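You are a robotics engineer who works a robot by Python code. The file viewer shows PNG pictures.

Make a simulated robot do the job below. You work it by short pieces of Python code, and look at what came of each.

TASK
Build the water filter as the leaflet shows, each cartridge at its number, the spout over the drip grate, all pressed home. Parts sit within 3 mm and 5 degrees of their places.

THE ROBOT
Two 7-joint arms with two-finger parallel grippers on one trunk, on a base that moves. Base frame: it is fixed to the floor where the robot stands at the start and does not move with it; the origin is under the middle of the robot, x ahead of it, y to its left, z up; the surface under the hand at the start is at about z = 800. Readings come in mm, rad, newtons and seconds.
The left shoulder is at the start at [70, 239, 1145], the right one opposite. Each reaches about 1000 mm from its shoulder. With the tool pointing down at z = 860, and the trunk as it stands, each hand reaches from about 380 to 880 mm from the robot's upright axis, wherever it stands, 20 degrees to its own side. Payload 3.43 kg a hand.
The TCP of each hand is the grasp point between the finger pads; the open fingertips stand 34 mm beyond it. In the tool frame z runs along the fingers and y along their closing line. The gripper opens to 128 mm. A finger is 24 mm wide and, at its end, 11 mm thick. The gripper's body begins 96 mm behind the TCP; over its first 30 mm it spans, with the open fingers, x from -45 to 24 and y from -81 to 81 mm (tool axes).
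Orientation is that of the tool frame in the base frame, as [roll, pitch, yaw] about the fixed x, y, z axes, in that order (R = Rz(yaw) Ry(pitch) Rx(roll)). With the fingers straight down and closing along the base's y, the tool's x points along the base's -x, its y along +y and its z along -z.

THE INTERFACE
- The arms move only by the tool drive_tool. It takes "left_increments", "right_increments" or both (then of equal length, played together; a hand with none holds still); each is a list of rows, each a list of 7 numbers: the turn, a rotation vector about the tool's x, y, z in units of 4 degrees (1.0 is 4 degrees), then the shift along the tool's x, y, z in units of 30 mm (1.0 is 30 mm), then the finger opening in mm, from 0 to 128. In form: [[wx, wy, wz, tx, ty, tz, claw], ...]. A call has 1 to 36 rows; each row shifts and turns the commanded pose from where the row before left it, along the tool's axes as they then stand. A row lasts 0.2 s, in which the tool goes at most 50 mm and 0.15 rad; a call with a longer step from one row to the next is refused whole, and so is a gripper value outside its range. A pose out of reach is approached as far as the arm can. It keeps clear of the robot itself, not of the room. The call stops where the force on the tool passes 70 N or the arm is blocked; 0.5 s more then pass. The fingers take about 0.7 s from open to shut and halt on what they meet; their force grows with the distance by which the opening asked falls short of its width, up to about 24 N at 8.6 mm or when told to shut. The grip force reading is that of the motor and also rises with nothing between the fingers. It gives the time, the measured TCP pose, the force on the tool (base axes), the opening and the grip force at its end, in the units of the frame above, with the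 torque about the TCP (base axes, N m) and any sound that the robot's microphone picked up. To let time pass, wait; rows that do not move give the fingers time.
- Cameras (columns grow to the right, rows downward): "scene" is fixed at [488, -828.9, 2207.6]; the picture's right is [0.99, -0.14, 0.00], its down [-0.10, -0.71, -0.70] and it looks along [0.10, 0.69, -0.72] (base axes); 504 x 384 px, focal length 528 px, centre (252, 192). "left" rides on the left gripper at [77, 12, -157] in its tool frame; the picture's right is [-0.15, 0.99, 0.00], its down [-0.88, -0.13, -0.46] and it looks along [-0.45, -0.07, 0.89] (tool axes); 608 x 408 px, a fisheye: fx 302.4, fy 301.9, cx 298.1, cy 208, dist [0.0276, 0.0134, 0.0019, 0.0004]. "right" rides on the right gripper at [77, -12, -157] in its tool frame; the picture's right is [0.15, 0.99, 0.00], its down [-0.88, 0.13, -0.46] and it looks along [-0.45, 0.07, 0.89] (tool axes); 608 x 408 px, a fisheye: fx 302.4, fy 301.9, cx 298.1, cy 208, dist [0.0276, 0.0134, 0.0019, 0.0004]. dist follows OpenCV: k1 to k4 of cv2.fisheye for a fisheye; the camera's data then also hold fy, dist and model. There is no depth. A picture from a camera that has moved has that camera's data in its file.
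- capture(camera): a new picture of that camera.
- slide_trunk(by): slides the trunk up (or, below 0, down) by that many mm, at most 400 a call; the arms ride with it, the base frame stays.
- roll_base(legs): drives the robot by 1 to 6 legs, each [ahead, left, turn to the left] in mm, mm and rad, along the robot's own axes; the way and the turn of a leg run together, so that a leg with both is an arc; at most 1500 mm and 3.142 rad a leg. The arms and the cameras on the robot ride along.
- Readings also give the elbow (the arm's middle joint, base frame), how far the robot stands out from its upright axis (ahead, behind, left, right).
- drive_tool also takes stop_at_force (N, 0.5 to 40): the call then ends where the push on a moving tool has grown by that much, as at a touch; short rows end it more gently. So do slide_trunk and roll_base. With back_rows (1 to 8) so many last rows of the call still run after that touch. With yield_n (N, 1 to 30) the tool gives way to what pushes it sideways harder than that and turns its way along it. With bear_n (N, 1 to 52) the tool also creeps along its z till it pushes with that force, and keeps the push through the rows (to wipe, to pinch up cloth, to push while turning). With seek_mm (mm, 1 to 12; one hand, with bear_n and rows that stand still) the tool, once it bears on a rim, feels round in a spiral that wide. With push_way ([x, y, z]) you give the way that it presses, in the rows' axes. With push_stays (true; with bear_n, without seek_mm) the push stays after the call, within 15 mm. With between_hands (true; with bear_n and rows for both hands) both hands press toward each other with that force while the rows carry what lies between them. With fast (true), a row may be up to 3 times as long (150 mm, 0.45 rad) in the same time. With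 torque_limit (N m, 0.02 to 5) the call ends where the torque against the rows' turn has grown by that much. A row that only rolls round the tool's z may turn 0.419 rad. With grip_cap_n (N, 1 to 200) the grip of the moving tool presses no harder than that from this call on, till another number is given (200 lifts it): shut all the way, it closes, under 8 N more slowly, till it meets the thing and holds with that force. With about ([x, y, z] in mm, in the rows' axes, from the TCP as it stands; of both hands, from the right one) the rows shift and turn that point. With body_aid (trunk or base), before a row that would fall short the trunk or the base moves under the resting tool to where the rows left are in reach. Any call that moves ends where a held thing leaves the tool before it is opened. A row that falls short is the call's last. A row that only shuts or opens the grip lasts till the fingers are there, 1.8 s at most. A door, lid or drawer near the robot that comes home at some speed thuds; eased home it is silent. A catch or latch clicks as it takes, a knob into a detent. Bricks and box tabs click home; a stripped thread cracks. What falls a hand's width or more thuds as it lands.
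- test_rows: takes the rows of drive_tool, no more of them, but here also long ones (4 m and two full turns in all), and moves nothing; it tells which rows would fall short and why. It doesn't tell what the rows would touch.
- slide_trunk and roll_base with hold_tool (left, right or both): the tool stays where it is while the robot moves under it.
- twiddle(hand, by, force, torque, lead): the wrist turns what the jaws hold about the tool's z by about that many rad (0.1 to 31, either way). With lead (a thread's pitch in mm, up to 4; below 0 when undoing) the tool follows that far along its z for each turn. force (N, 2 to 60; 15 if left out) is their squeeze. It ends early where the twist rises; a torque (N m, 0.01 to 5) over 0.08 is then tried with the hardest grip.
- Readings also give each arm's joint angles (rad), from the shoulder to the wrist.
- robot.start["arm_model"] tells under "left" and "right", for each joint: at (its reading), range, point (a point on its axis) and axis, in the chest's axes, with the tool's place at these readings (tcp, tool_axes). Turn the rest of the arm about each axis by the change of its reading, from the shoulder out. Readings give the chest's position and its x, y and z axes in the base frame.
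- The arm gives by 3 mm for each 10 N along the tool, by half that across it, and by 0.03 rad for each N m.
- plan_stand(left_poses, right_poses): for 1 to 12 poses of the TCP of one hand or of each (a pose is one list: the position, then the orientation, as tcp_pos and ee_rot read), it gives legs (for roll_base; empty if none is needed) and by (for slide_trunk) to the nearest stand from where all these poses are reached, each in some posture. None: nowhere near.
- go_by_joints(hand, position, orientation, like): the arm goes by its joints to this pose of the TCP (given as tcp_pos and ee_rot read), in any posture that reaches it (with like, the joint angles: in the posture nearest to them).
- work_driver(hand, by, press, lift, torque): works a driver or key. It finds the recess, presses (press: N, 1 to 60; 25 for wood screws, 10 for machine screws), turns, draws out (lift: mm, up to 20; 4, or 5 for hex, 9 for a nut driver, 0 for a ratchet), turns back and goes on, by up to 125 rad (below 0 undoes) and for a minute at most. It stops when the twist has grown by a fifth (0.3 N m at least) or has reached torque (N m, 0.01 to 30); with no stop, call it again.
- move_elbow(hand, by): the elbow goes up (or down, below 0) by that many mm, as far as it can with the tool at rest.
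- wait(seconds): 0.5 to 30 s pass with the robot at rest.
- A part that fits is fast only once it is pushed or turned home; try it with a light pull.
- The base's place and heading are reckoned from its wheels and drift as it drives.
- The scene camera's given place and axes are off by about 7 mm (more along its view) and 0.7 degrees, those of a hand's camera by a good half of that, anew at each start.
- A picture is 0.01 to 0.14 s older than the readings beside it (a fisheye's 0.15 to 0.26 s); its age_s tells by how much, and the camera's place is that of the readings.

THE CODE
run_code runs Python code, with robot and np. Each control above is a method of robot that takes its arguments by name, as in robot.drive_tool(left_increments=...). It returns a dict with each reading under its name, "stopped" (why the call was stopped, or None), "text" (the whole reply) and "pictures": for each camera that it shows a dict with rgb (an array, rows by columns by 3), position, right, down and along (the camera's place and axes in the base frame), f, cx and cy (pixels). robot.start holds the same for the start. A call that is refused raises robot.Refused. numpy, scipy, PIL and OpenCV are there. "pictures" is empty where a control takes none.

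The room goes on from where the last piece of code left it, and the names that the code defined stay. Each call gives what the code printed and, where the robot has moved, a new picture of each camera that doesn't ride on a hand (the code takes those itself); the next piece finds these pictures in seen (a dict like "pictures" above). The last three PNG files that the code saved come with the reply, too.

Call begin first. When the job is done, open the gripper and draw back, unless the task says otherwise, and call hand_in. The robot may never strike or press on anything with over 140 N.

Request:
begin()

```text
The code runs in /workdir/runs/start0.
clock: 0.0
left_tcp_pos: [449.0, 549.8, 1152.2]
left_ee_rot: [3.141, 0.001, -3.139]
left_ft_force: [0.3, -0.3, 0.4]
left_moment: [0.01, 0.0, 0.03]
left_finger_gap: 128.1
left_grasp_force: 0.1
left_joint angles: [-0.065, 2.063, 0.257, 1.758, 2.086, -1.641, 0.286]
left_elbow: [114.5, 613.3, 1351.1]
right_tcp_pos: [592.9, 102.1, 1083.3]
right_ee_rot: [-3.14, 0.001, 3.141]
right_ft_force: [0.2, 0.3, 0.5]
right_moment: [0.02, 0.02, -0.05]
right_finger_gap: 128.3
right_grasp_force: 0.0
right_joint angles: [1.618, -0.04, -1.124, 1.33, 1.504, -2.012, 1.365]
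right_elbow: [497.7, -194.4, 1180.1]
trunk travel left (down, up): [-625.0, 315.0]
robot x, y, heading: [0.1, 0.2, 0.004]
stands out: [641.0, 299.0, 697.0, 303.0]
chest position: [3.6, 2.4, 1145.2]
chest axes: [[1.0, 0.0, -0.0036], [0.0, 1.0, -0.0024], [0.0036, 0.0024, 1.0]]
at 0 s; pictures: scene
```

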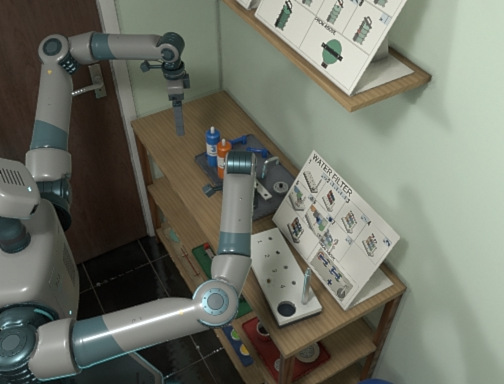

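```python
from PIL import Image
import numpy as np, cv2
def save(p,name,scale=1):
    im=Image.fromarray(p['rgb'])
    if scale!=1: im=im.resize((int(im.width*scale),int(im.height*scale)),Image.LANCZOS)
    im.save(name)
print(robot.start.keys())
for c in ['scene','left','right']:
    r=robot.capture(camera=c)
    p=r['pictures'][c]
    print({k:v for k,v in p.items() if k!='rgb'})
    save(p,c+'.png',2.5 if c=='scene' else 2)
print(robot.start['arm_model'])
print(robot.start['text'])
```

```text
dict_keys(['stopped', 'text', 'clock', 'left_tcp_pos', 'left_ee_rot', 'left_ft_force', 'left_moment', 'left_finger_gap', 'left_grasp_force', 'left_joint angles', 'left_elbow', 'right_tcp_pos', 'right_ee_rot', 'right_ft_force', 'right_moment', 'right_finger_gap', 'right_grasp_force', 'right_joint angles', 'right_elbow', 'trunk travel left (down, up)', 'robot x, y, heading', 'stands out', 'chest position', 'chest axes', 'pictures', 'arm_model'])
{'position': array([ 488. , -828.9, 2207.6]), 'right': array([ 0.9898, -0.1428,  0.    ]), 'down': array([-0.1026, -0.7113, -0.6954]), 'along': array([ 0.0993,  0.6883, -0.7186]), 'f': 527.5, 'cx': 252.0, 'cy': 192.0, 'age_s': 0.045}
{'position': array([ 371.8,  559.8, 1309.8]), 'right': array([ 0.1456,  0.9894, -0.0031]), 'down': array([ 0.8814, -0.1284,  0.4545]), 'along': array([ 0.4493, -0.069 , -0.8907]), 'f': 302.4, 'cx': 298.1, 'cy': 208.0, 'fy': 301.9, 'dist': array([0.0276, 0.0134, 0.0019, 0.0004]), 'model': 'fisheye', 'age_s': 0.202}
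{'position': array([ 517.6,   89.4, 1239.6]), 'right': array([-1.454e-01,  9.893e-01, -9.000e-04]), 'down': array([0.8814, 0.13  , 0.4541]), 'along': array([ 0.4494,  0.0652, -0.8909]), 'f': 302.4, 'cx': 298.1, 'cy': 208.0, 'fy': 301.9, 'dist': array([0.0276, 0.0134, 0.0019, 0.0004]), 'model': 'fisheye', 'age_s': 0.222}
{'left': {'at': [-0.06423, 2.06228, 0.25639, 1.7572, 2.08497, -1.63974, 0.28641], 'range': [[-1.15192, 2.96706], [-0.40143, 2.56563], [-2.56563, 2.56563], [0.03491, 2.51327], [-2.86234, 2.86234], [-2.00713, 2.00713], [-3.00197, 3.00197]], 'point': [[65.9, 160.6, 1.0], [65.9, 236.7, 1.2], [69.6, 349.9, 62.0], [110.1, 610.0, 209.2], [220.0, 607.3, 233.3], [439.0, 542.9, 250.2], [439.3, 543.1, 195.2]], 'axis': [[0.0, -1.0, -0.0024], [0.9982, 0.0002, -0.0605], [-0.0286, -0.8805, -0.4731], [0.2015, 0.4585, -0.8655], [-0.9568, 0.2812, -0.0738], [-0.2815, -0.9595, -0.0057], [-0.0063, -0.0041, 1.0]], 'slides': [False, False, False, False, False, False, False], 'tcp': [440.5, 543.9, 14.2], 'tool_axes': [[-1.0, -0.001, -0.0063], [-0.001, 1.0, 0.0041], [0.0063, 0.0041, -1.0]]}, 'right': {'at': [1.61844, -0.04049, -1.12347, 1.32942, 1.50535, -2.01271, 1.36555], 'range': [[-1.15192, 2.96706], [-0.40143, 2.56563], [-2.56563, 2.56563], [0.03491, 2.51327], [-2.86234, 2.86234], [-2.00713, 2.00713], [-3.00197, 3.00197]], 'point': [[65.9, -166.0, 0.2], [65.9, -242.1, 0.0], [194.2, -237.0, 6.6], [491.5, -195.5, 36.1], [543.1, -106.1, 80.9], [584.7, 96.1, 179.8], [585.1, 96.3, 124.8]], 'axis': [[0.0, -1.0, -0.0024], [0.0512, 0.0024, -0.9987], [0.9979, 0.0403, 0.0513], [-0.0287, -0.4344, 0.9003], [0.1816, 0.8834, 0.432], [0.979, -0.204, 0.0055], [0.0064, 0.0036, -1.0]], 'slides': [False, False, False, False, False, False, False], 'tcp': [586.2, 97.0, -56.2], 'tool_axes': [[-1.0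, 0.0001, -0.0064], [0.0001, 1.0, 0.0036], [0.0064, 0.0036, -1.0]]}}
clock: 0.0
left_tcp_pos: [449.0, 549.8, 1152.2]
left_ee_rot: [3.141, 0.001, -3.139]
left_ft_force: [0.3, -0.3, 0.4]
left_moment: [0.01, 0.0, 0.03]
left_finger_gap: 128.1
left_grasp_force: 0.1
left_joint angles: [-0.065, 2.063, 0.257, 1.758, 2.086, -1.641, 0.286]
left_elbow: [114.5, 613.3, 1351.1]
right_tcp_pos: [592.9, 102.1, 1083.3]
right_ee_rot: [-3.14, 0.001, 3.141]
right_ft_force: [0.2, 0.3, 0.5]
right_moment: [0.02, 0.02, -0.05]
right_finger_gap: 128.3
right_grasp_force: 0.0
right_joint angles: [1.618, -0.04, -1.124, 1.33, 1.504, -2.012, 1.365]
right_elbow: [497.7, -194.4, 1180.1]
trunk travel left (down, up): [-625.0, 315.0]
robot x, y, heading: [0.1, 0.2, 0.004]
stands out: [641.0, 299.0, 697.0, 303.0]
chest position: [3.6, 2.4, 1145.2]
chest axes: [[1.0, 0.0, -0.0036], [0.0, 1.0, -0.0024], [0.0036, 0.0024, 1.0]]
at 0 s; pictures: scene.png, left.png, right.png
```

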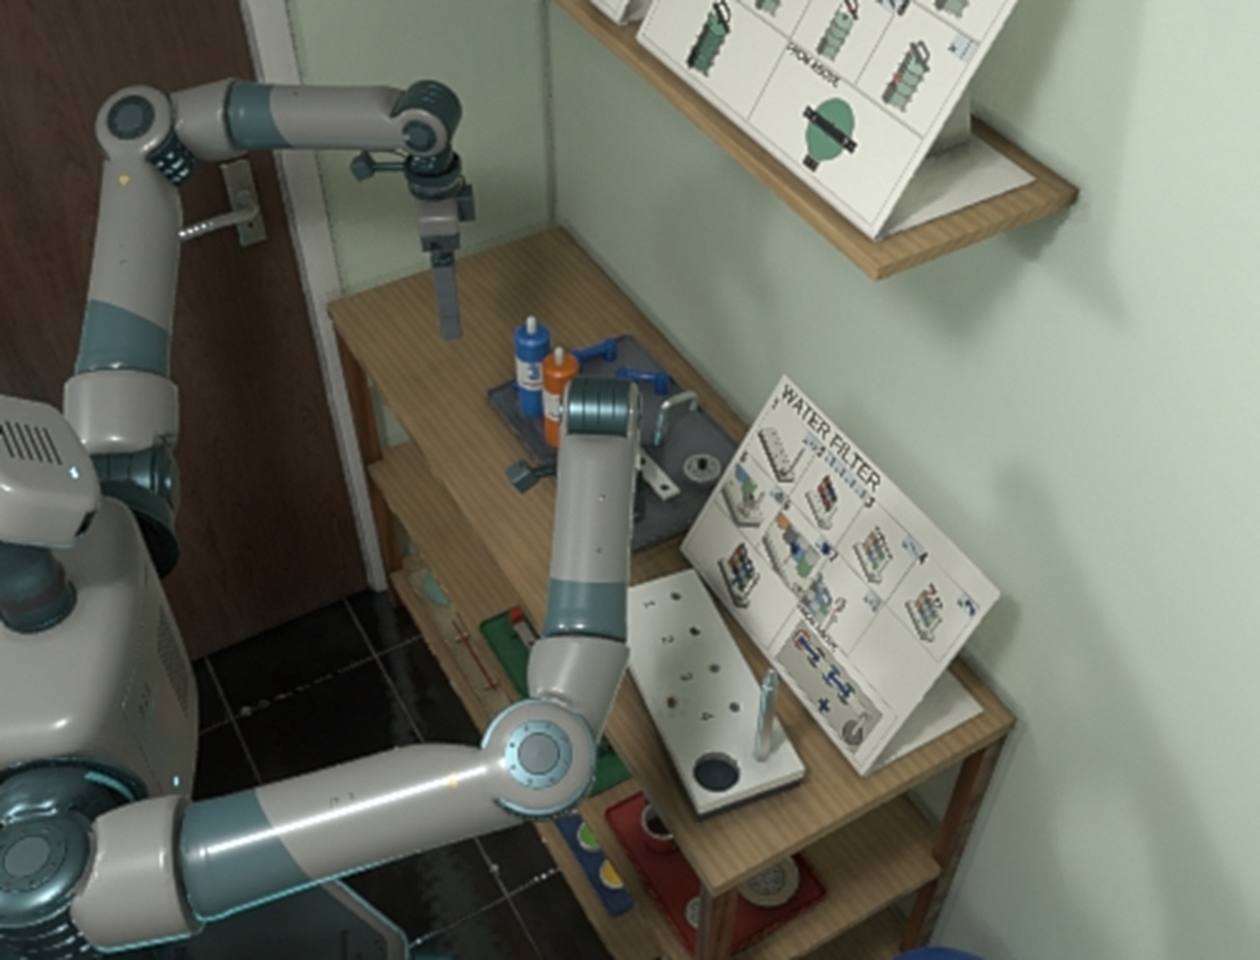

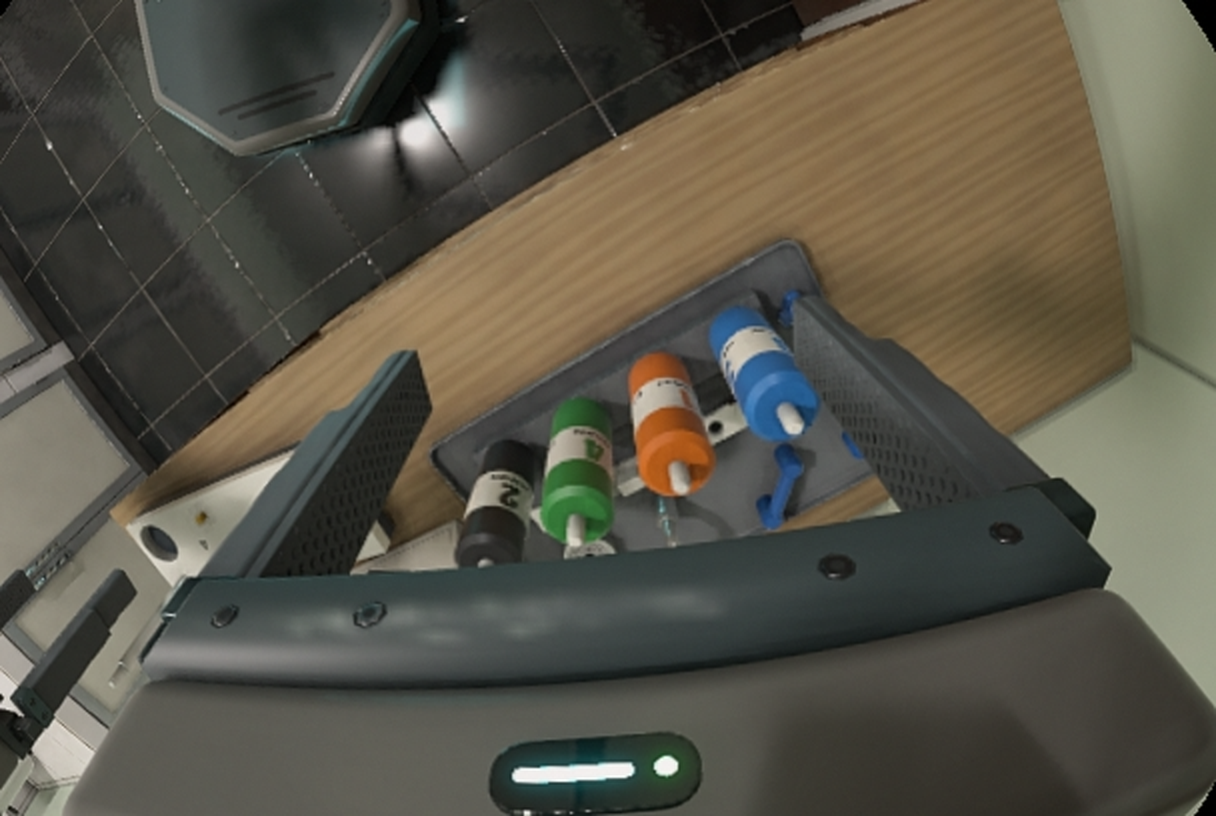

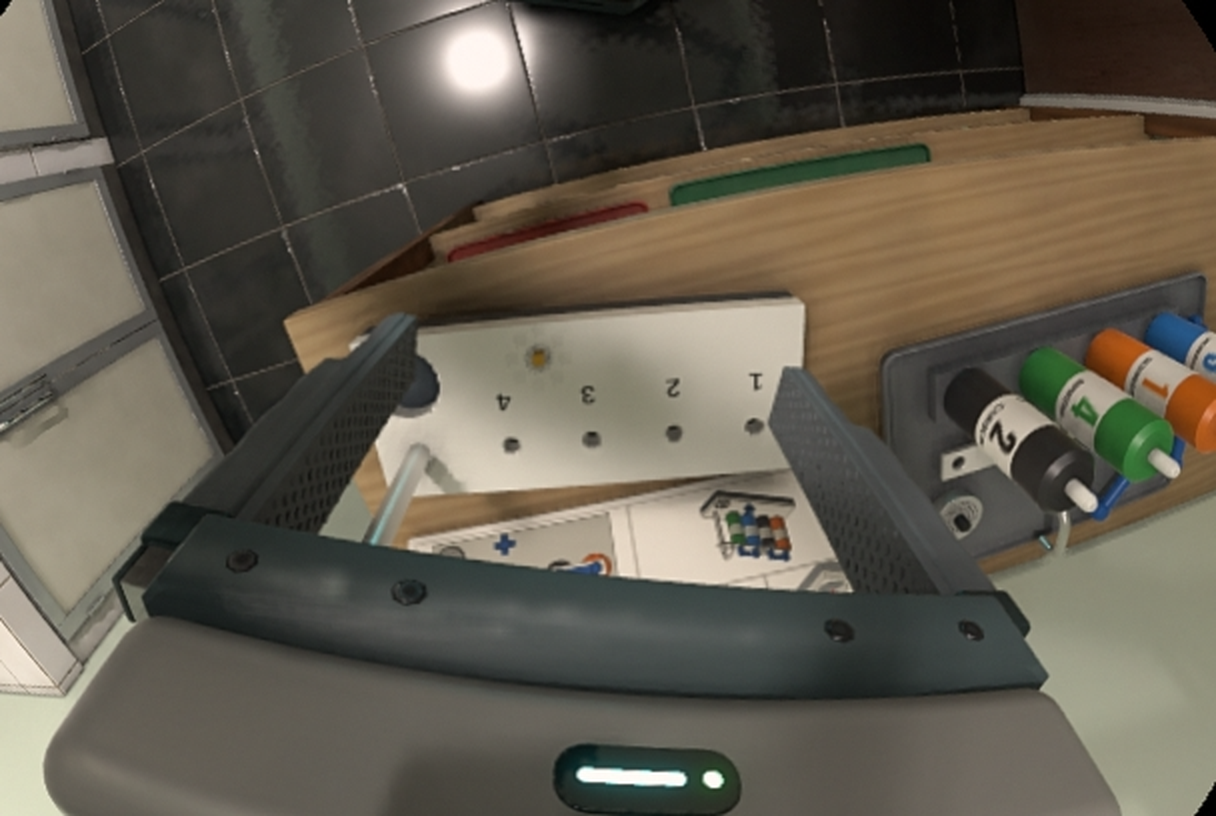

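```python
from scipy.spatial.transform import Rotation as Rot
import pickle, time
np.set_printoptions(precision=1,suppress=True,linewidth=150)
def ray(p,u,v):
    x=(u-p['cx'])/p['f']; y=(v-p['cy'])/p.get('fy',p['f'])
    if p.get('model')=='fisheye':
        k=p['dist']; td=np.hypot(x,y); t=td
        for _ in range(20):
            f=t*(1+k[0]*t**2+k[1]*t**4+k[2]*t**6+k[3]*t**8)-td
            t-=f/(1+3*k[0]*t**2+5*k[1]*t**4+7*k[2]*t**6+9*k[3]*t**8)
        s=np.sin(t)/td if td>1e-9 else 1
        d=np.array([x*s,y*s,np.cos(t)])
    else: d=np.array([x,y,1.])
    d=d[0]*p['right']+d[1]*p['down']+d[2]*p['along']
    return d/np.linalg.norm(d)
def onz(p,u,v,z):
    d=ray(p,u,v); return p['position']+d*(z-p['position'][2])/d[2]
def proj(p,X):
    X=np.asarray(X,float); D=X-p['position']
    x=D@p['right']; y=D@p['down']; z=D@p['along']
    if p.get('model')=='fisheye':
        r=np.hypot(x,y); t=np.arctan2(r,z); k=p['dist']
        td=t*(1+k[0]*t**2+k[1]*t**4+k[2]*t**6+k[3]*t**8); s=td/np.maximum(r,1e-9)
        return np.stack([p['cx']+p['f']*x*s,p['cy']+p['fy']*y*s],-1)
    return np.stack([p['cx']+p['f']*x/z,p['cy']+p['f']*y/z],-1)
def tri(obs):
    A=np.zeros((3,3));b=np.zeros(3)
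    for p,u,v in obs:
        d=ray(p,u,v);M=np.eye(3)-np.outer(d,d);A+=M;b+=M@p['position']
    X=np.linalg.solve(A,b)
    return X,[np.round(proj(p,X)-[u,v],1) for p,u,v in obs]
P={}
for c in ['scene','left','right']:
    P[c+'0']=robot.capture(camera=c)['pictures'][c]
s=P['scene0']
for n,(u,v) in dict(tfr=(713,887),tbr=(1015,718),tfl=(329,305),tbl=(562,227),leafbl=(682,548),leafbr=(862,772),base_fr=(700,812),base_br=(803,770)).items():
    print(n,onz(s,u/2.5,v/2.5,800))
r=P['right0'];l=P['left0']
print(tri([(s,713/2.5,887/2.5),(r,286/2,320/2)]))
print('h1',tri([(s,676/2.5,597/2.5),(r,755/2,426/2)]))
print('h4',tri([(s,734/2.5,707/2.5),(r,512/2,445/2)]))
print('black tip',tri([(l,486/2,562/2),(r,1088/2,503/2)]))
print('green tip',tri([(l,575/2,540/2),(r,1172/2,468/2)]))
print('blue tip',tri([(l,794/2,428/2),(s,531/2.5,320/2.5)]))
print('orange tip',tri([(l,682/2,488/2),(s,559/2.5,351/2.5)]))
```

```text
tfr [ 684.  -135.4  800. ]
tbr [1104.6   35.3  800. ]
tfl [ 234.  1003.4  800. ]
tbl [ 651.4 1172.7  800. ]
leafbl [736.2 376.3 800. ]
leafbr [892.4 -13.2 800. ]
base_fr [686.5 -38.8 800. ]
base_br [821.7  -0.1 800. ]
(array([ 684. , -139.2,  808.6]), [array([ 0.4, -0.2]), array([-0.1, -0.8])])
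h1 (array([699.2, 231.4, 869.4]), [array([-0.7,  0.9]), array([1.1, 2.3])])
h4 (array([743. ,  60.8, 860.7]), [array([-0.4,  0.4]), array([0.4, 1.2])])
black tip (array([656. , 436.9, 979. ]), [array([1.2, 5.8]), array([-0.5, -6.5])])
green tip (array([626.7, 506.7, 986.9]), [array([0. , 0.2]), array([-0. , -0.2])])
blue tip (array([ 555. ,  653.2, 1006.1]), [array([2.3, 3.6]), array([-1.,  1.])])
orange tip (array([ 588. ,  582.9, 1003.7]), [array([1.9, 3.3]), array([-0.9,  1. ])])
at 0 s; pictures: none, as the robot has not moved
```

```python
S={'last':robot.start}
def rd(): return S['last']
def upd(r):
    if 'left_tcp_pos' in r or 'right_tcp_pos' in r:
        d=dict(S['last']); d.update(r); S['last']=d
    return r
def pose(h):
    r=rd(); return np.array(r[h+'_tcp_pos'],float),Rot.from_euler('xyz',r[h+'_ee_rot']).as_matrix()
G={'left':128,'right':128}
def Rdown(yaw_deg,pitch_deg=0,roll_deg=0):
    # fingers down, camera on the side opposite to heading yaw; pitch tips the fingers forward (along heading)
    R0=np.diag([-1.,1,-1])
    return Rot.from_euler('z',yaw_deg,degrees=True).as_matrix()@Rot.from_euler('y',-pitch_deg,degrees=True).as_matrix()@Rot.from_euler('x',roll_deg,degrees=True).as_matrix()@R0
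def rows_to(p0,R0,p1,R1,g,step=30,astep=0.1,n=None):
    rv=Rot.from_matrix(R0.T@R1).as_rotvec()
    if n is None: n=max(1,int(np.ceil(max(np.linalg.norm(p1-p0)/step,np.linalg.norm(rv)/astep))))
    rows=[];R=R0.copy()
    for i in range(n):
        t=R.T@(p1-p0)/n
        rows.append(list(np.degrees(rv/n)/4)+list(t/30)+[float(g)])
        R=R@Rot.from_rotvec(rv/n).as_matrix()
    return rows
def show(h,r=None):
    r=r or rd(); p,R=pose(h)
    print(h,'p',p,'z',np.round(R[:,2],3).tolist(),'yaw%.1f'%np.degrees(np.arctan2(-R[0,1],R[1,1])),'F',np.array(r[h+'_ft_force']),'M',list(r[h+'_moment']),'gap',r[h+'_finger_gap'],'gf',r[h+'_grasp_force'],'stop',r.get('stopped'))
def move(h,p=None,R=None,g=None,step=30,astep=0.1,quiet=False,**kw):
    p0,R0=pose(h)
    p=p0 if p is None else np.array(p,float); R=R0 if R is None else R
    if g is not None: G[h]=g
    rows=rows_to(p0,R0,p,R,G[h],step,astep)
    for i in range(0,len(rows),36):
        r=upd(robot.drive_tool(**{h+'_increments':rows[i:i+36]},**kw))
        if r['stopped']: break
    if not quiet: show(h,r)
    return r
def test(h,p,R):
    p0,R0=pose(h)
    rows=rows_to(p0,R0,np.array(p,float),R,G[h],n=10)
    r=robot.test_rows(**{h+'_increments':rows}); return r['text']
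def cap(c,name=None):
    r=upd(robot.capture(camera=c)); p=r['pictures'][c]
    if name: P[name]=p
    return p
bl=np.array([736.2,376.3,800]);br=np.array([892.4,-13.2,800]);e=(br-bl)/np.linalg.norm(br-bl)
for c,(u,v) in [(bl,(783,374)),(br,(999,595))]:
    d=ray(s,u/2.5,v/2.5); t=((c-s['position'])@e)/(d@e); print(s['position']+t*d)
print(np.degrees(np.arctan2(e[1],e[0])))
print(robot.capture(camera='right')['text'])
print(test('right',[700,130,1000],Rdown(21.6,50)))
```

```text
[ 872.4  430.9 1062.2]
[1034.8   43.9 1047.6]
-68.14788405357939
taken
every row is in reach
at 0 s; pictures: scene
```

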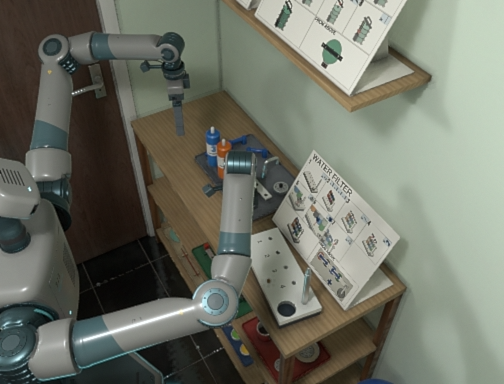

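```python
YAW=21.8
print(test('right',[750,165,1050],Rdown(YAW,45)))
move('right',[750,165,1050],Rdown(YAW,45))
robot.wait(seconds=0.5)
p=cap('right','leaf1')
Image.fromarray(p['rgb']).rotate(180).resize((1824,1224),Image.LANCZOS).save('a.png')
```

```text
every row is in reach
right p [ 751.5  161.3 1048.7] z [0.656, 0.263, -0.707] yaw21.9 F [-1.1 -0.3  0.6] M [-0.02, 0.02, 0.0] gap 128.3 gf 0.1 stop None
at 3 s; pictures: scene, a.png
```

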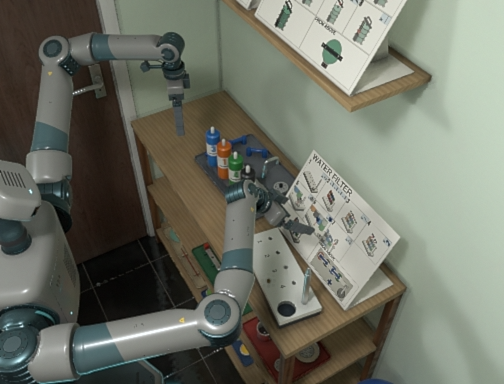

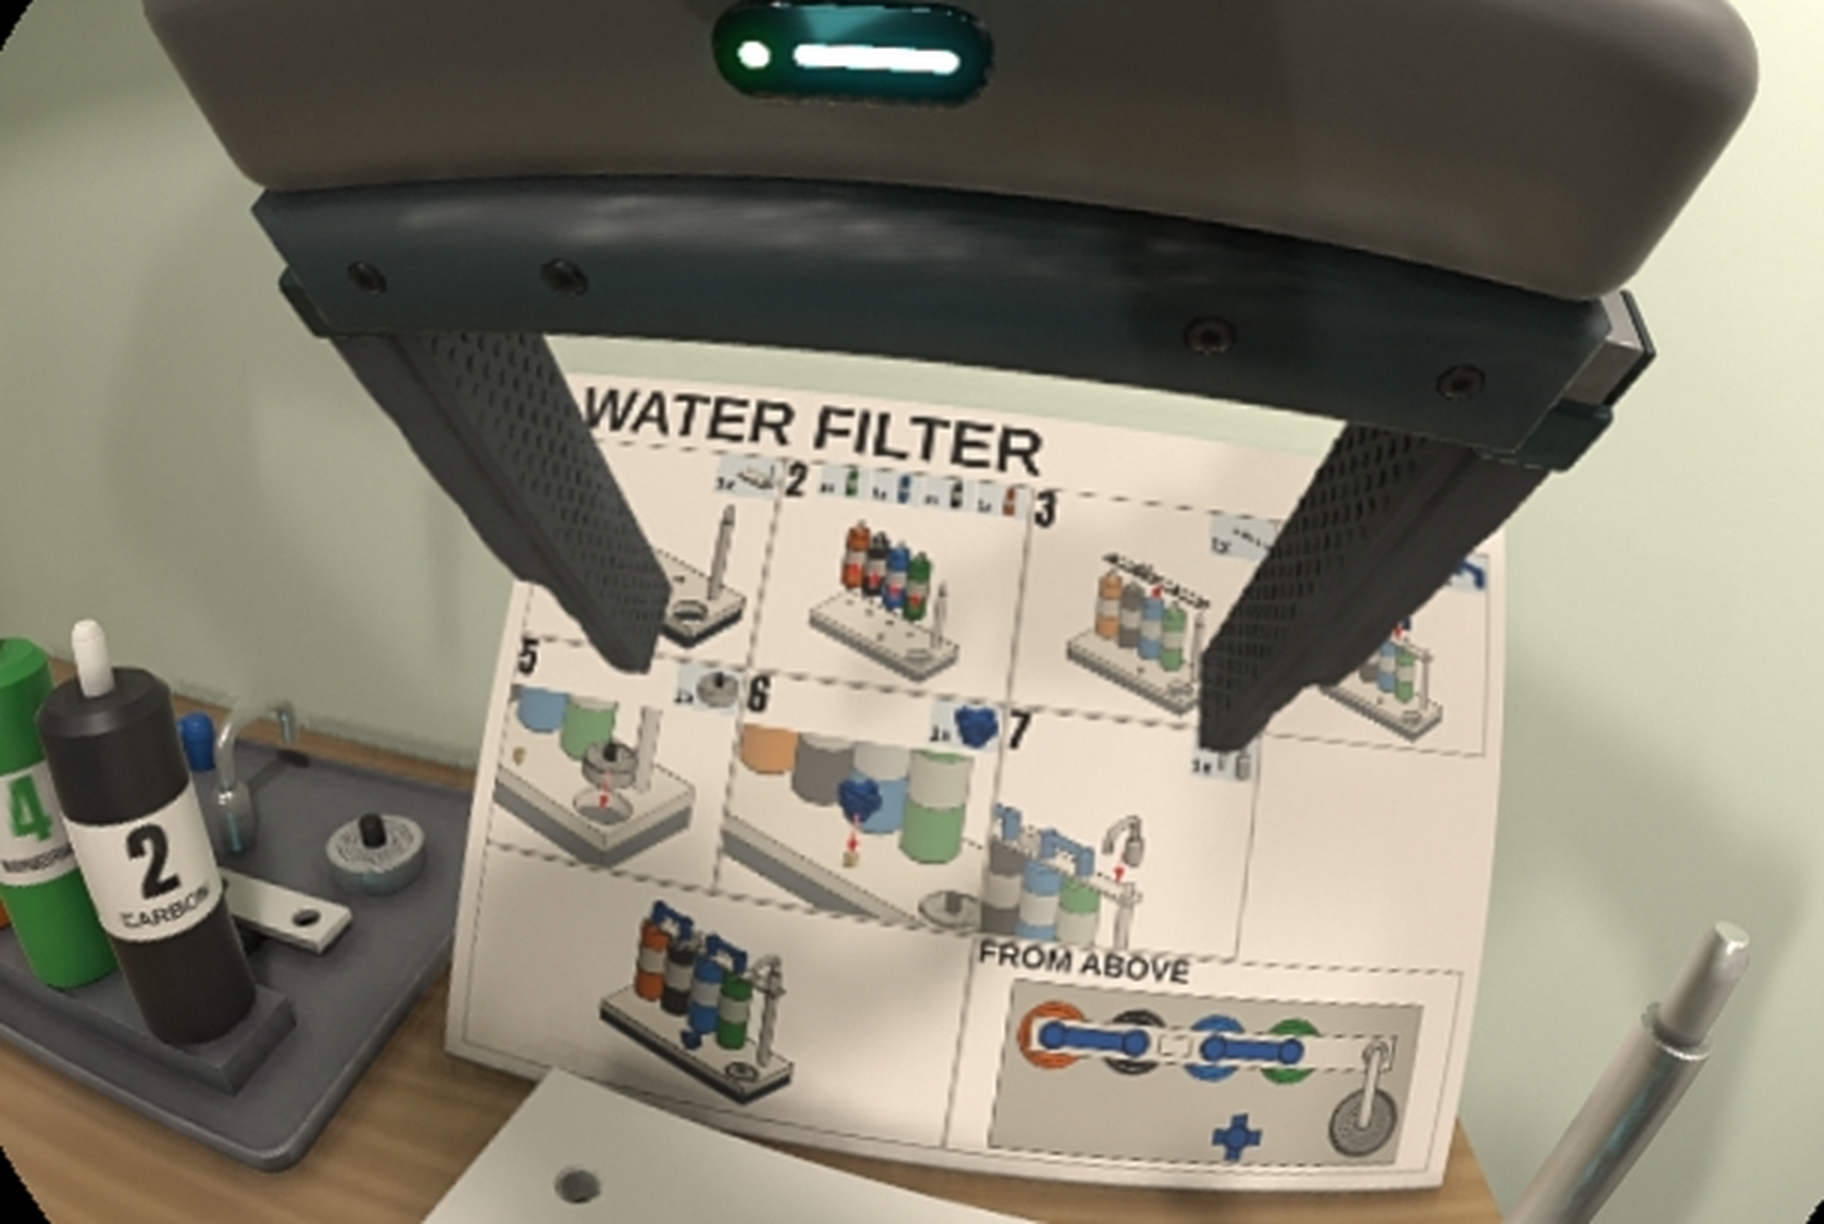

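```python
def unrot(u,v,sc=3): return (608-u/sc-0.5,408-v/sc-0.5)
print('pillar top',tri([(P['leaf1'],*unrot(1730,932)),(s,772/2.5,672/2.5)]))
print('h1',tri([(P['leaf1'],*unrot(577,1187)),(P['right0'],755/2-.5,426/2-.5)]))
LO=np.array([736.2,376.3,800]); LU=e.copy(); LV=np.array([0.5*np.cos(np.radians(YAW)),0.5*np.sin(np.radians(YAW)),0.866]); LN=np.cross(LU,LV)
def rect(p,O,U,V,ur,vr,sc):
    uu,vv=np.meshgrid(np.arange(ur[0],ur[1],1/sc),np.arange(vr[1],vr[0],-1/sc))
    X=O+uu[...,None]*U+vv[...,None]*V
    m=proj(p,X).astype(np.float32)
    return cv2.remap(p['rgb'],m[...,0],m[...,1],cv2.INTER_CUBIC)
print(LN)
R=Rdown(YAW,45)
for i,(u,v) in enumerate([(110,215),(300,215)]):
    tgt=LO+u*LU+v*LV+100*LN
    print(tgt)
    move('right',tgt,R); robot.wait(seconds=0.5)
    p=cap('right','leafc%d'%i)
    Image.fromarray(rect(p,LO,LU,LV,(u-140,u+140),(70,300),5)).save('l%d.png'%i)
```

```text
pillar top (array([ 763.6,   -6.1, 1021.8]), [array([0.5, 1.2]), array([-0.1,  0.2])])
h1 (array([703. , 233.6, 855.7]), [array([ 0.4, -1.2]), array([0.1, 0.8])])
[-0.8 -0.3  0.5]
[ 796.6  281.9 1036.2]
right p [ 797.8  283.6 1040. ] z [0.656, 0.261, -0.708] yaw21.8 F [ 0.4  0.2 -0.4] M [-0.01, 0.0, 0.0] gap 128.3 gf 0.0 stop None
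[ 867.3  105.5 1036.2]
right p [ 863.3  104.5 1034.9] z [0.656, 0.262, -0.708] yaw21.8 F [ 0.6 -0.4  0.3] M [0.01, 0.0, -0.01] gap 128.3 gf 0.1 stop None
at 9 s; pictures: scene, l0.png, l1.png
```

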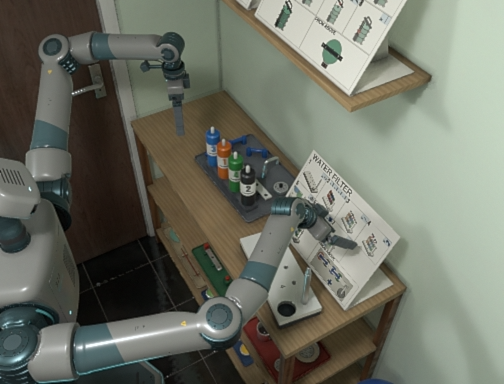

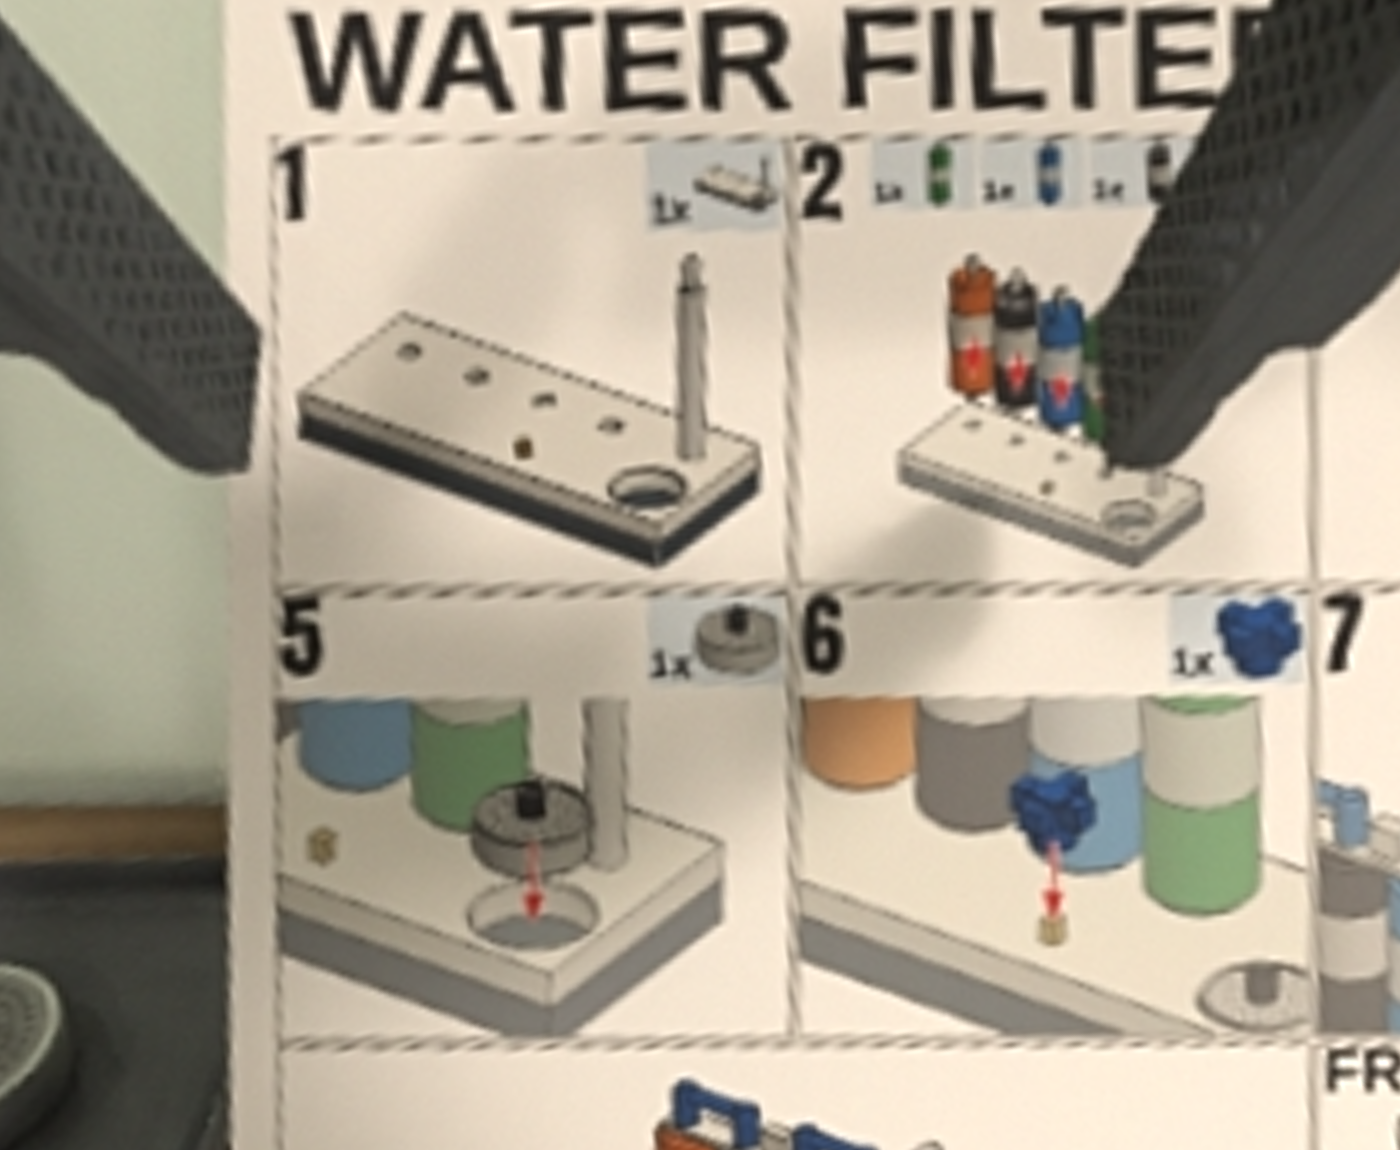

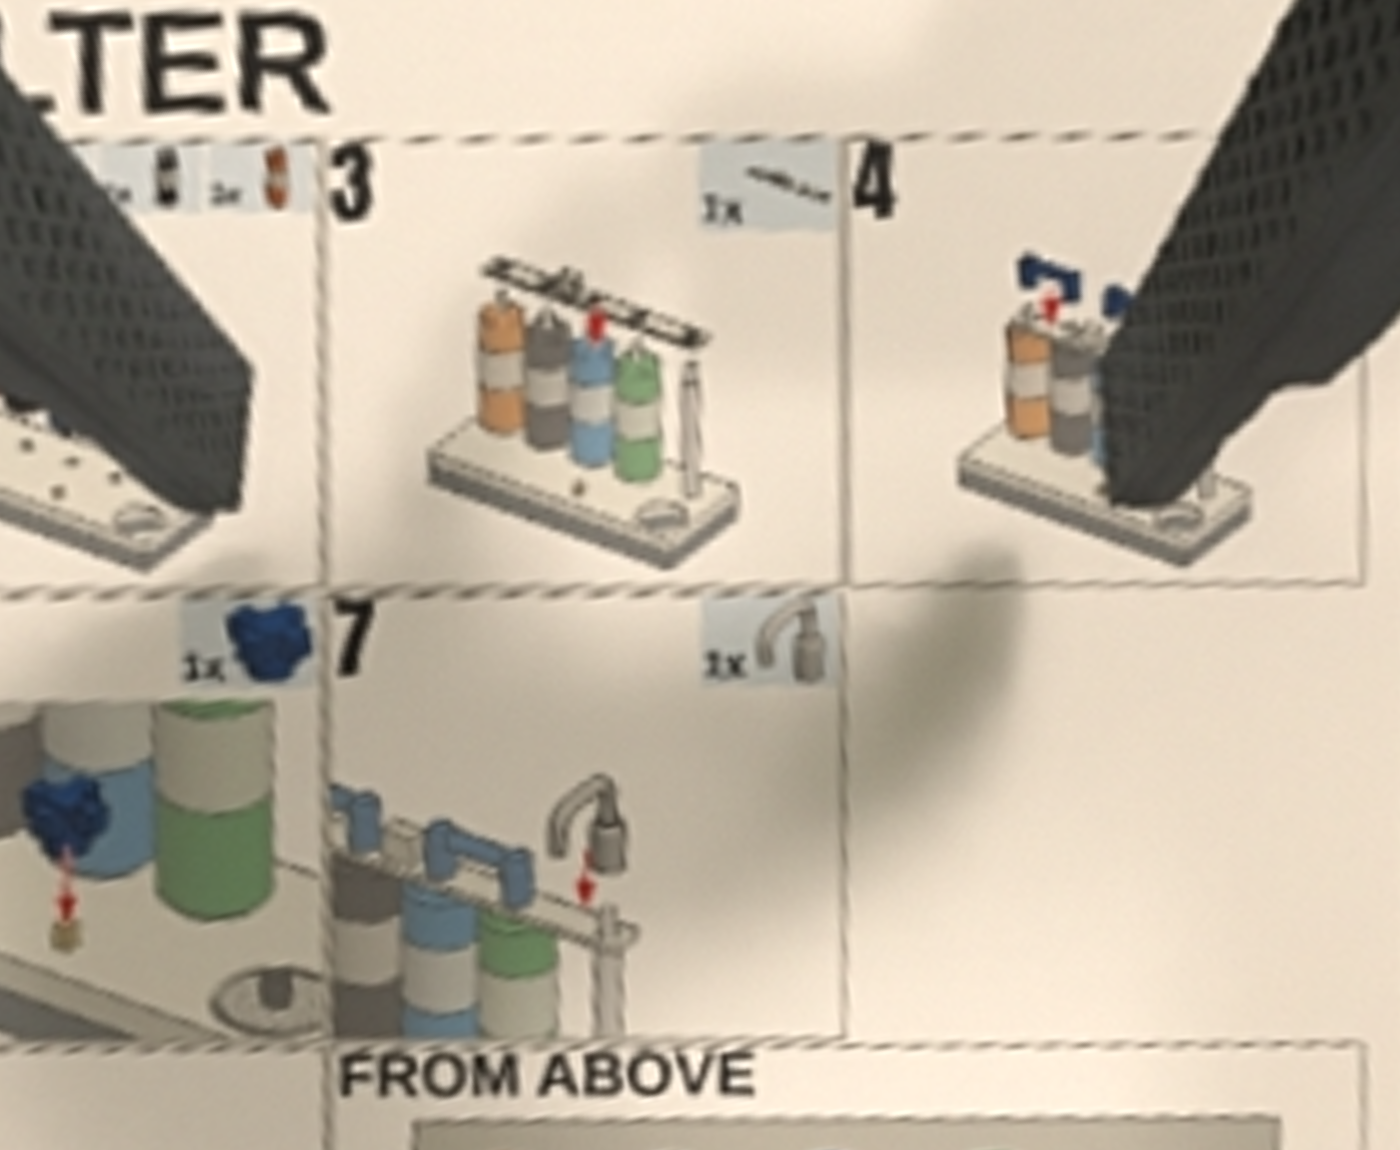

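```python
Image.fromarray(rect(P['leafc1'],LO,LU,LV,(190,430),(-5,110),6)).save('l0.png')
Image.fromarray(rect(P['leafc0'],LO,LU,LV,(-10,220),(-5,110),6)).save('l1.png')
move('right',LO+350*LU+250*LV+100*LN,R); robot.wait(seconds=0.5)
p=cap('right','leafc2')
Image.fromarray(rect(p,LO,LU,LV,(260,430),(150,300),6)).save('l2.png')
move('right',[720,130,1130],R)
```

```text
right p [ 902.6   66.8 1066.7] z [0.655, 0.263, -0.708] yaw21.4 F [-0.2  0.3  1. ] M [0.01, -0.02, 0.01] gap 128.3 gf 0.0 stop None
right p [ 719.7  126.6 1127.5] z [0.662, 0.26, -0.703] yaw21.8 F [-0.8  0.5  0.3] M [0.02, -0.01, -0.04] gap 128.3 gf 0.1 stop None
at 13 s; pictures: scene, l0.png, l1.png, l2.png
```

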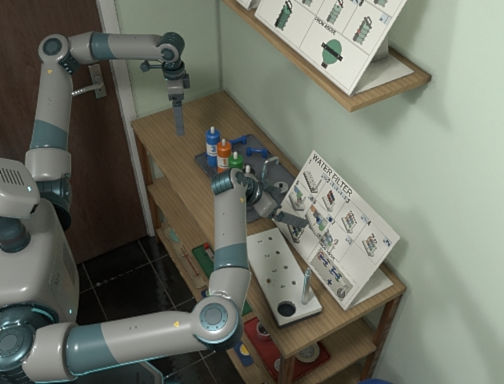

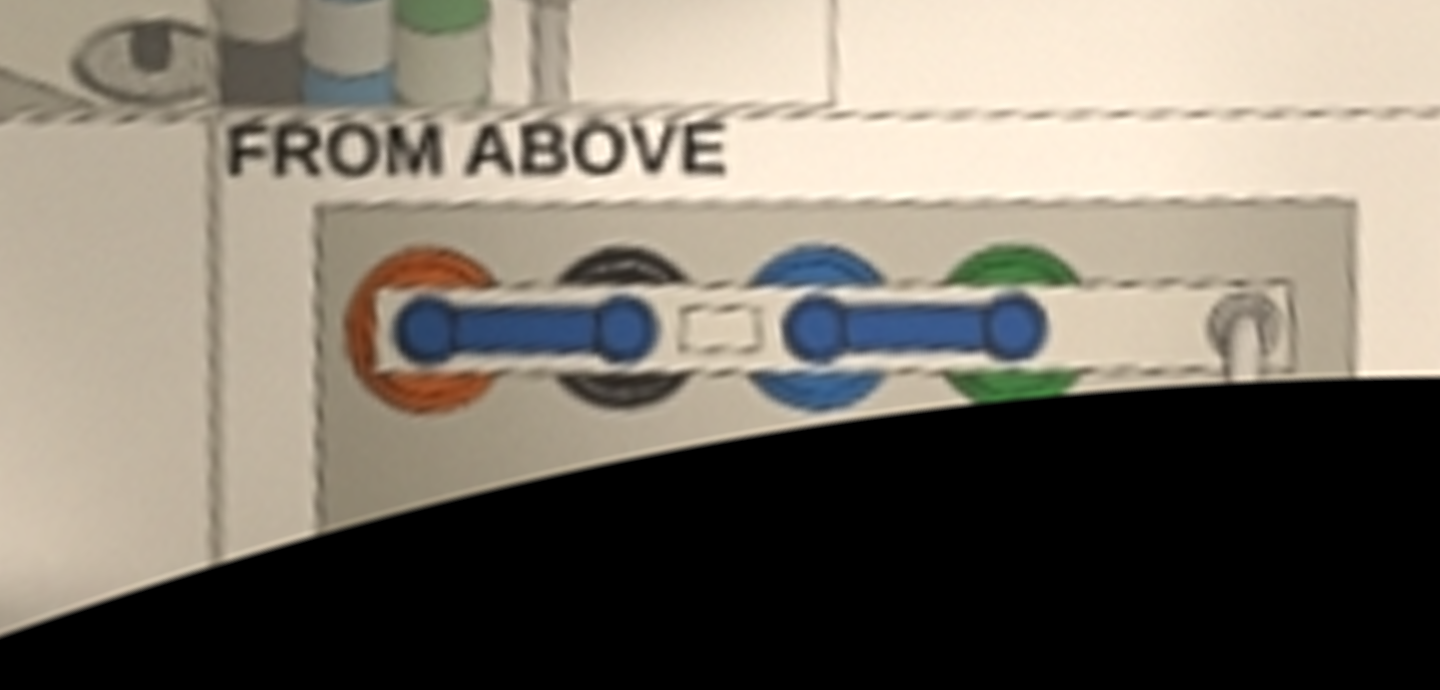

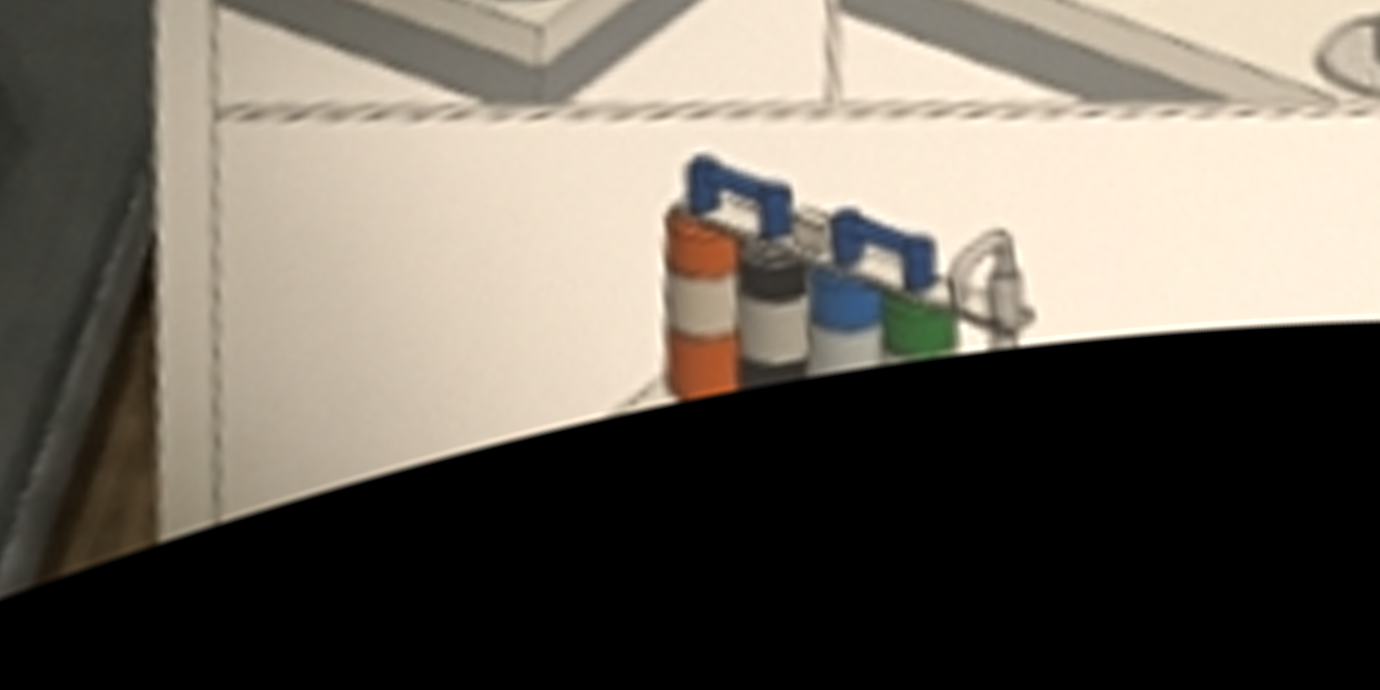

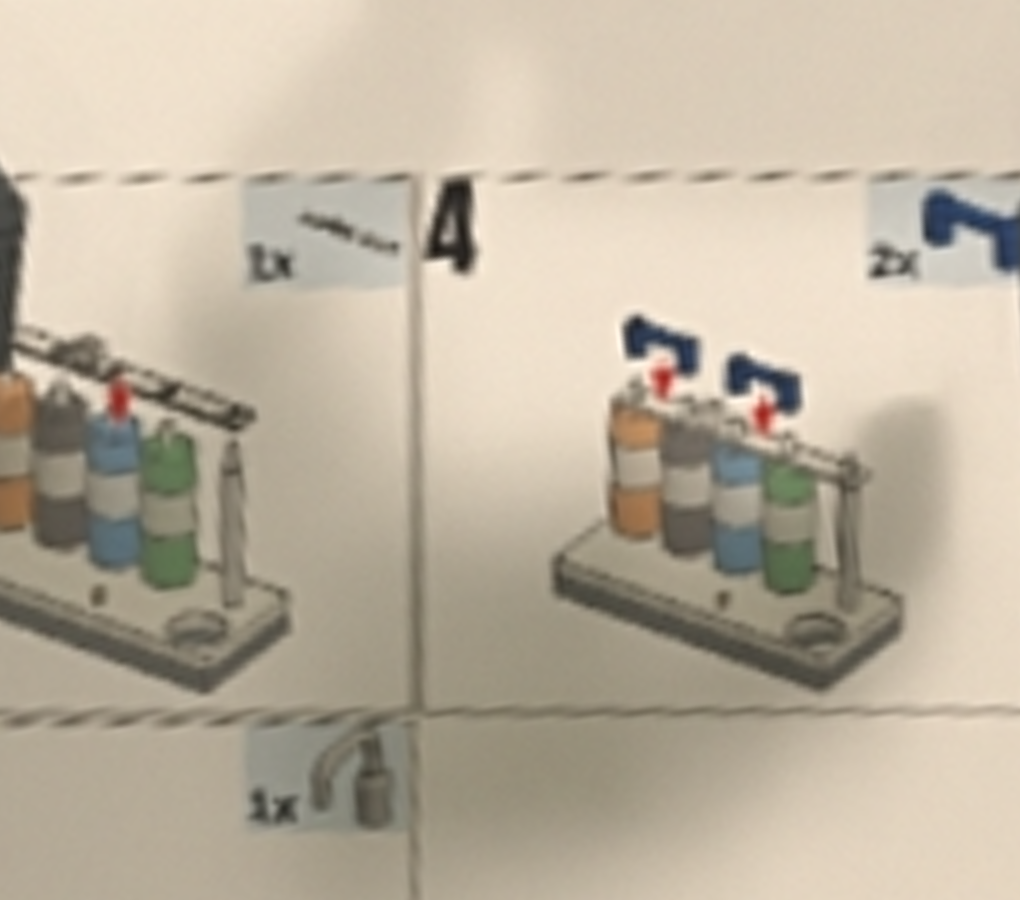

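```python
A=np.array([np.cos(np.radians(YAW)),np.sin(np.radians(YAW)),0]);B=np.array([-A[1],A[0],0]);Z=np.array([0,0,1.])
def T(X): X=np.asarray(X,float); return np.stack([X@A,X@B,X@Z],-1)
def W(a,b=None,z=None):
    if b is None: a,b,z=a
    return a*A+b*B+z*Z
def onplane(p,u,v,n,c):
    d=ray(p,u,v); return p['position']+d*(c-p['position']@n)/(d@n)
for wa in (1040,1060):
    X=onplane(s,1076/2.5,190/2.5,A,wa); print(T(X), T(onz(s,878/2.5,266/2.5,X[2])))
for z in (150,250,300):
    print(z,[onz(l,u/2,v/2,z) for u,v in [(157,103),(240,153),(350,125),(415,30)]])
print(robot.wait(seconds=0.5)['text'])
```

```text
[1040.  -242.4 1504.4] [ 805.8 -243.7 1504.4]
[1060.  -226.5 1488.7] [ 820.6 -227.9 1488.7]
150 [array([  87.9, -339.6,  150. ]), array([ 255.9, -160.7,  150. ]), array([268.1,  94.2, 150. ]), array([120.7, 256.9, 150. ])]
250 [array([ 112.4, -262.1,  250. ]), array([265.9, -98.6, 250. ]), array([277. , 134.4, 250. ]), array([142.3, 283. , 250. ])]
300 [array([ 124.6, -223.3,  300. ]), array([270.9, -67.5, 300. ]), array([281.5, 154.4, 300. ]), array([153.2, 296.1, 300. ])]
clock: 13.0
left_tcp_pos: [448.8, 550.1, 1152.2]
left_ee_rot: [-3.14, -0.001, -3.139]
left_ft_force: [0.1, 0.1, 0.7]
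left_mean force: [-0.24, -0.34, 0.22]
left_moment: [0.0, 0.02, -0.03]
left_finger_gap: 128.1
left_grasp_force: 0.0
left_joint angles: [-0.065, 2.059, 0.255, 1.758, 2.084, -1.639, 0.286]
left_elbow: [114.6, 615.8, 1355.1]
right_tcp_pos: [719.5, 126.2, 1127.8]
right_ee_rot: [-3.136, 0.791, -2.756]
right_ft_force: [1.8, -0.2, -0.3]
right_mean force: [-0.35, -0.24, -0.09]
right_moment: [-0.03, 0.01, 0.03]
right_finger_gap: 128.3
right_grasp_force: 0.1
right_joint angles: [1.702, 0.119, -1.335, 1.56, 1.005, -1.431, 1.052]
right_elbow: [494.1, -259.2, 1210.7]
trunk travel left (down, up): [-625.0, 315.0]
robot x, y, heading: [0.1, 0.2, 0.004]
stands out: [776.0, 299.0, 698.0, 324.0]
chest position: [4.5, 3.1, 1145.4]
chest axes: [[1.0, 0.0, -0.0035], [0.0, 1.0, -0.0022], [0.0035, 0.0022, 1.0]]
at 13 s; pictures: scene
```

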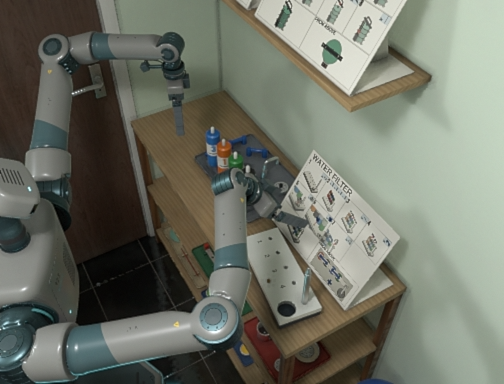

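```python
print(test('right',[450,-250,1150],Rdown(0)))
move('right',[450,-250,1150],Rdown(0))
move('left',[430,400,1150],Rdown(0))
r=upd(robot.roll_base(legs=[[0,0,np.radians(YAW)-0.004],[190,0,0]]))
print(r['text'])
```

```text
every row is in reach
right p [ 452.9 -248.7 1149.5] z [-0.005, 0.003, -1.0] yaw0.1 F [-0.2 -0.6 -0.5] M [-0.01, 0.01, 0.0] gap 128.3 gf 0.0 stop None
left p [ 428.8  400.2 1152.9] z [-0.001, -0.002, -1.0] yaw0.1 F [ 1.   0.7 -0.2] M [0.0, 0.05, 0.0] gap 128.1 gf 0.0 stop None
clock: 23.3
left_tcp_pos: [422.6, 601.3, 1153.9]
left_ee_rot: [-3.14, -0.003, -2.76]
left_ft_force: [0.1, 0.2, 0.1]
left_moment: [-0.01, 0.02, -0.04]
left_finger_gap: 128.1
left_grasp_force: 0.1
left_joint angles: [-0.127, 2.229, 0.386, 2.047, 2.246, -1.449, 0.609]
left_elbow: [86.5, 650.2, 1411.9]
right_tcp_pos: [684.9, 8.4, 1150.2]
right_ee_rot: [3.141, -0.003, -2.758]
right_ft_force: [-1.7, -0.9, 0.0]
right_moment: [-0.01, -0.02, 0.03]
right_finger_gap: 128.3
right_grasp_force: 0.0
right_joint angles: [2.059, 0.885, -1.466, 2.084, 2.093, -1.82, 1.281]
right_elbow: [684.4, -317.6, 1289.7]
trunk travel left (down, up): [-626.0, 314.0]
robot x, y, heading: [175.5, 71.0, 0.382]
stands out: [501.0, 299.0, 660.0, 622.0]
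chest position: [177.3, 72.5, 1145.0]
chest axes: [[0.928, 0.3725, -0.0023], [-0.3725, 0.928, -0.0004], [0.002, 0.0012, 1.0]]
at 23 s; pictures: scene
```

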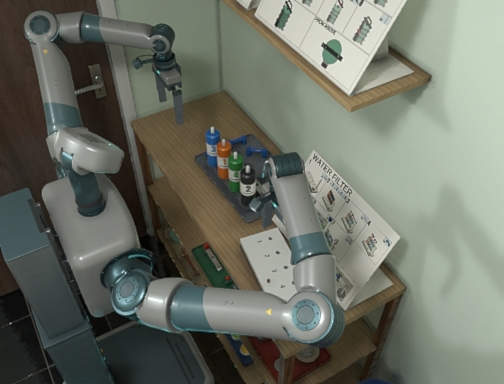

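```python
def show(h,r=None):
    r=r or rd(); p,R=pose(h)
    print(h,'abz',T(p),'tilt',np.round(np.degrees(T(R[:,2])[:2]),2).tolist(),'yaw%.2f'%(np.degrees(np.arctan2(-R[0,1],R[1,1]))-YAW),'F',T(np.array(r[h+'_ft_force'])),'M',np.round(T(np.array(r[h+'_moment'])),2).tolist(),'gap',r[h+'_finger_gap'],'gf',r[h+'_grasp_force'],'stop',r.get('stopped'))
def RT(yaw=0,pitch=0,roll=0): return Rdown(YAW+yaw,pitch,roll)
def mv(h,abz=None,R=None,g=None,**kw): return move(h,None if abz is None else W(abz),R,g,**kw)
def wait(t=0.5): return upd(robot.wait(seconds=t))
def snap(c,name,out=None,sc=3):
    wait(0.5); p=cap(c,name)
    h=c; p['tcp'],p['R']=pose(h) if c!='scene' else (None,None); p['cam']=c
    if out: Image.fromarray(p['rgb']).rotate(180).resize((int(608*sc),int(408*sc)),Image.LANCZOS).save(out)
    return p
mv('left',[830,350,1100],RT())
snap('left','t1','a.png')
mv('left',[830,200,1100],RT())
snap('left','t2','b.png')
```

```text
left abz [ 825.9  347.7 1100. ] tilt [-0.29, -0.03] yaw0.18 F [-0.1 -0.1  0.3] M [0.03, -0.02, 0.01] gap 128.1 gf 0.0 stop None
left abz [ 830.1  201.8 1100.6] tilt [0.29, 0.09] yaw-0.11 F [-0.5  0.1 -0.1] M [0.01, -0.03, -0.04] gap 128.1 gf 0.1 stop None
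at 28 s; pictures: scene, a.png, b.png
```

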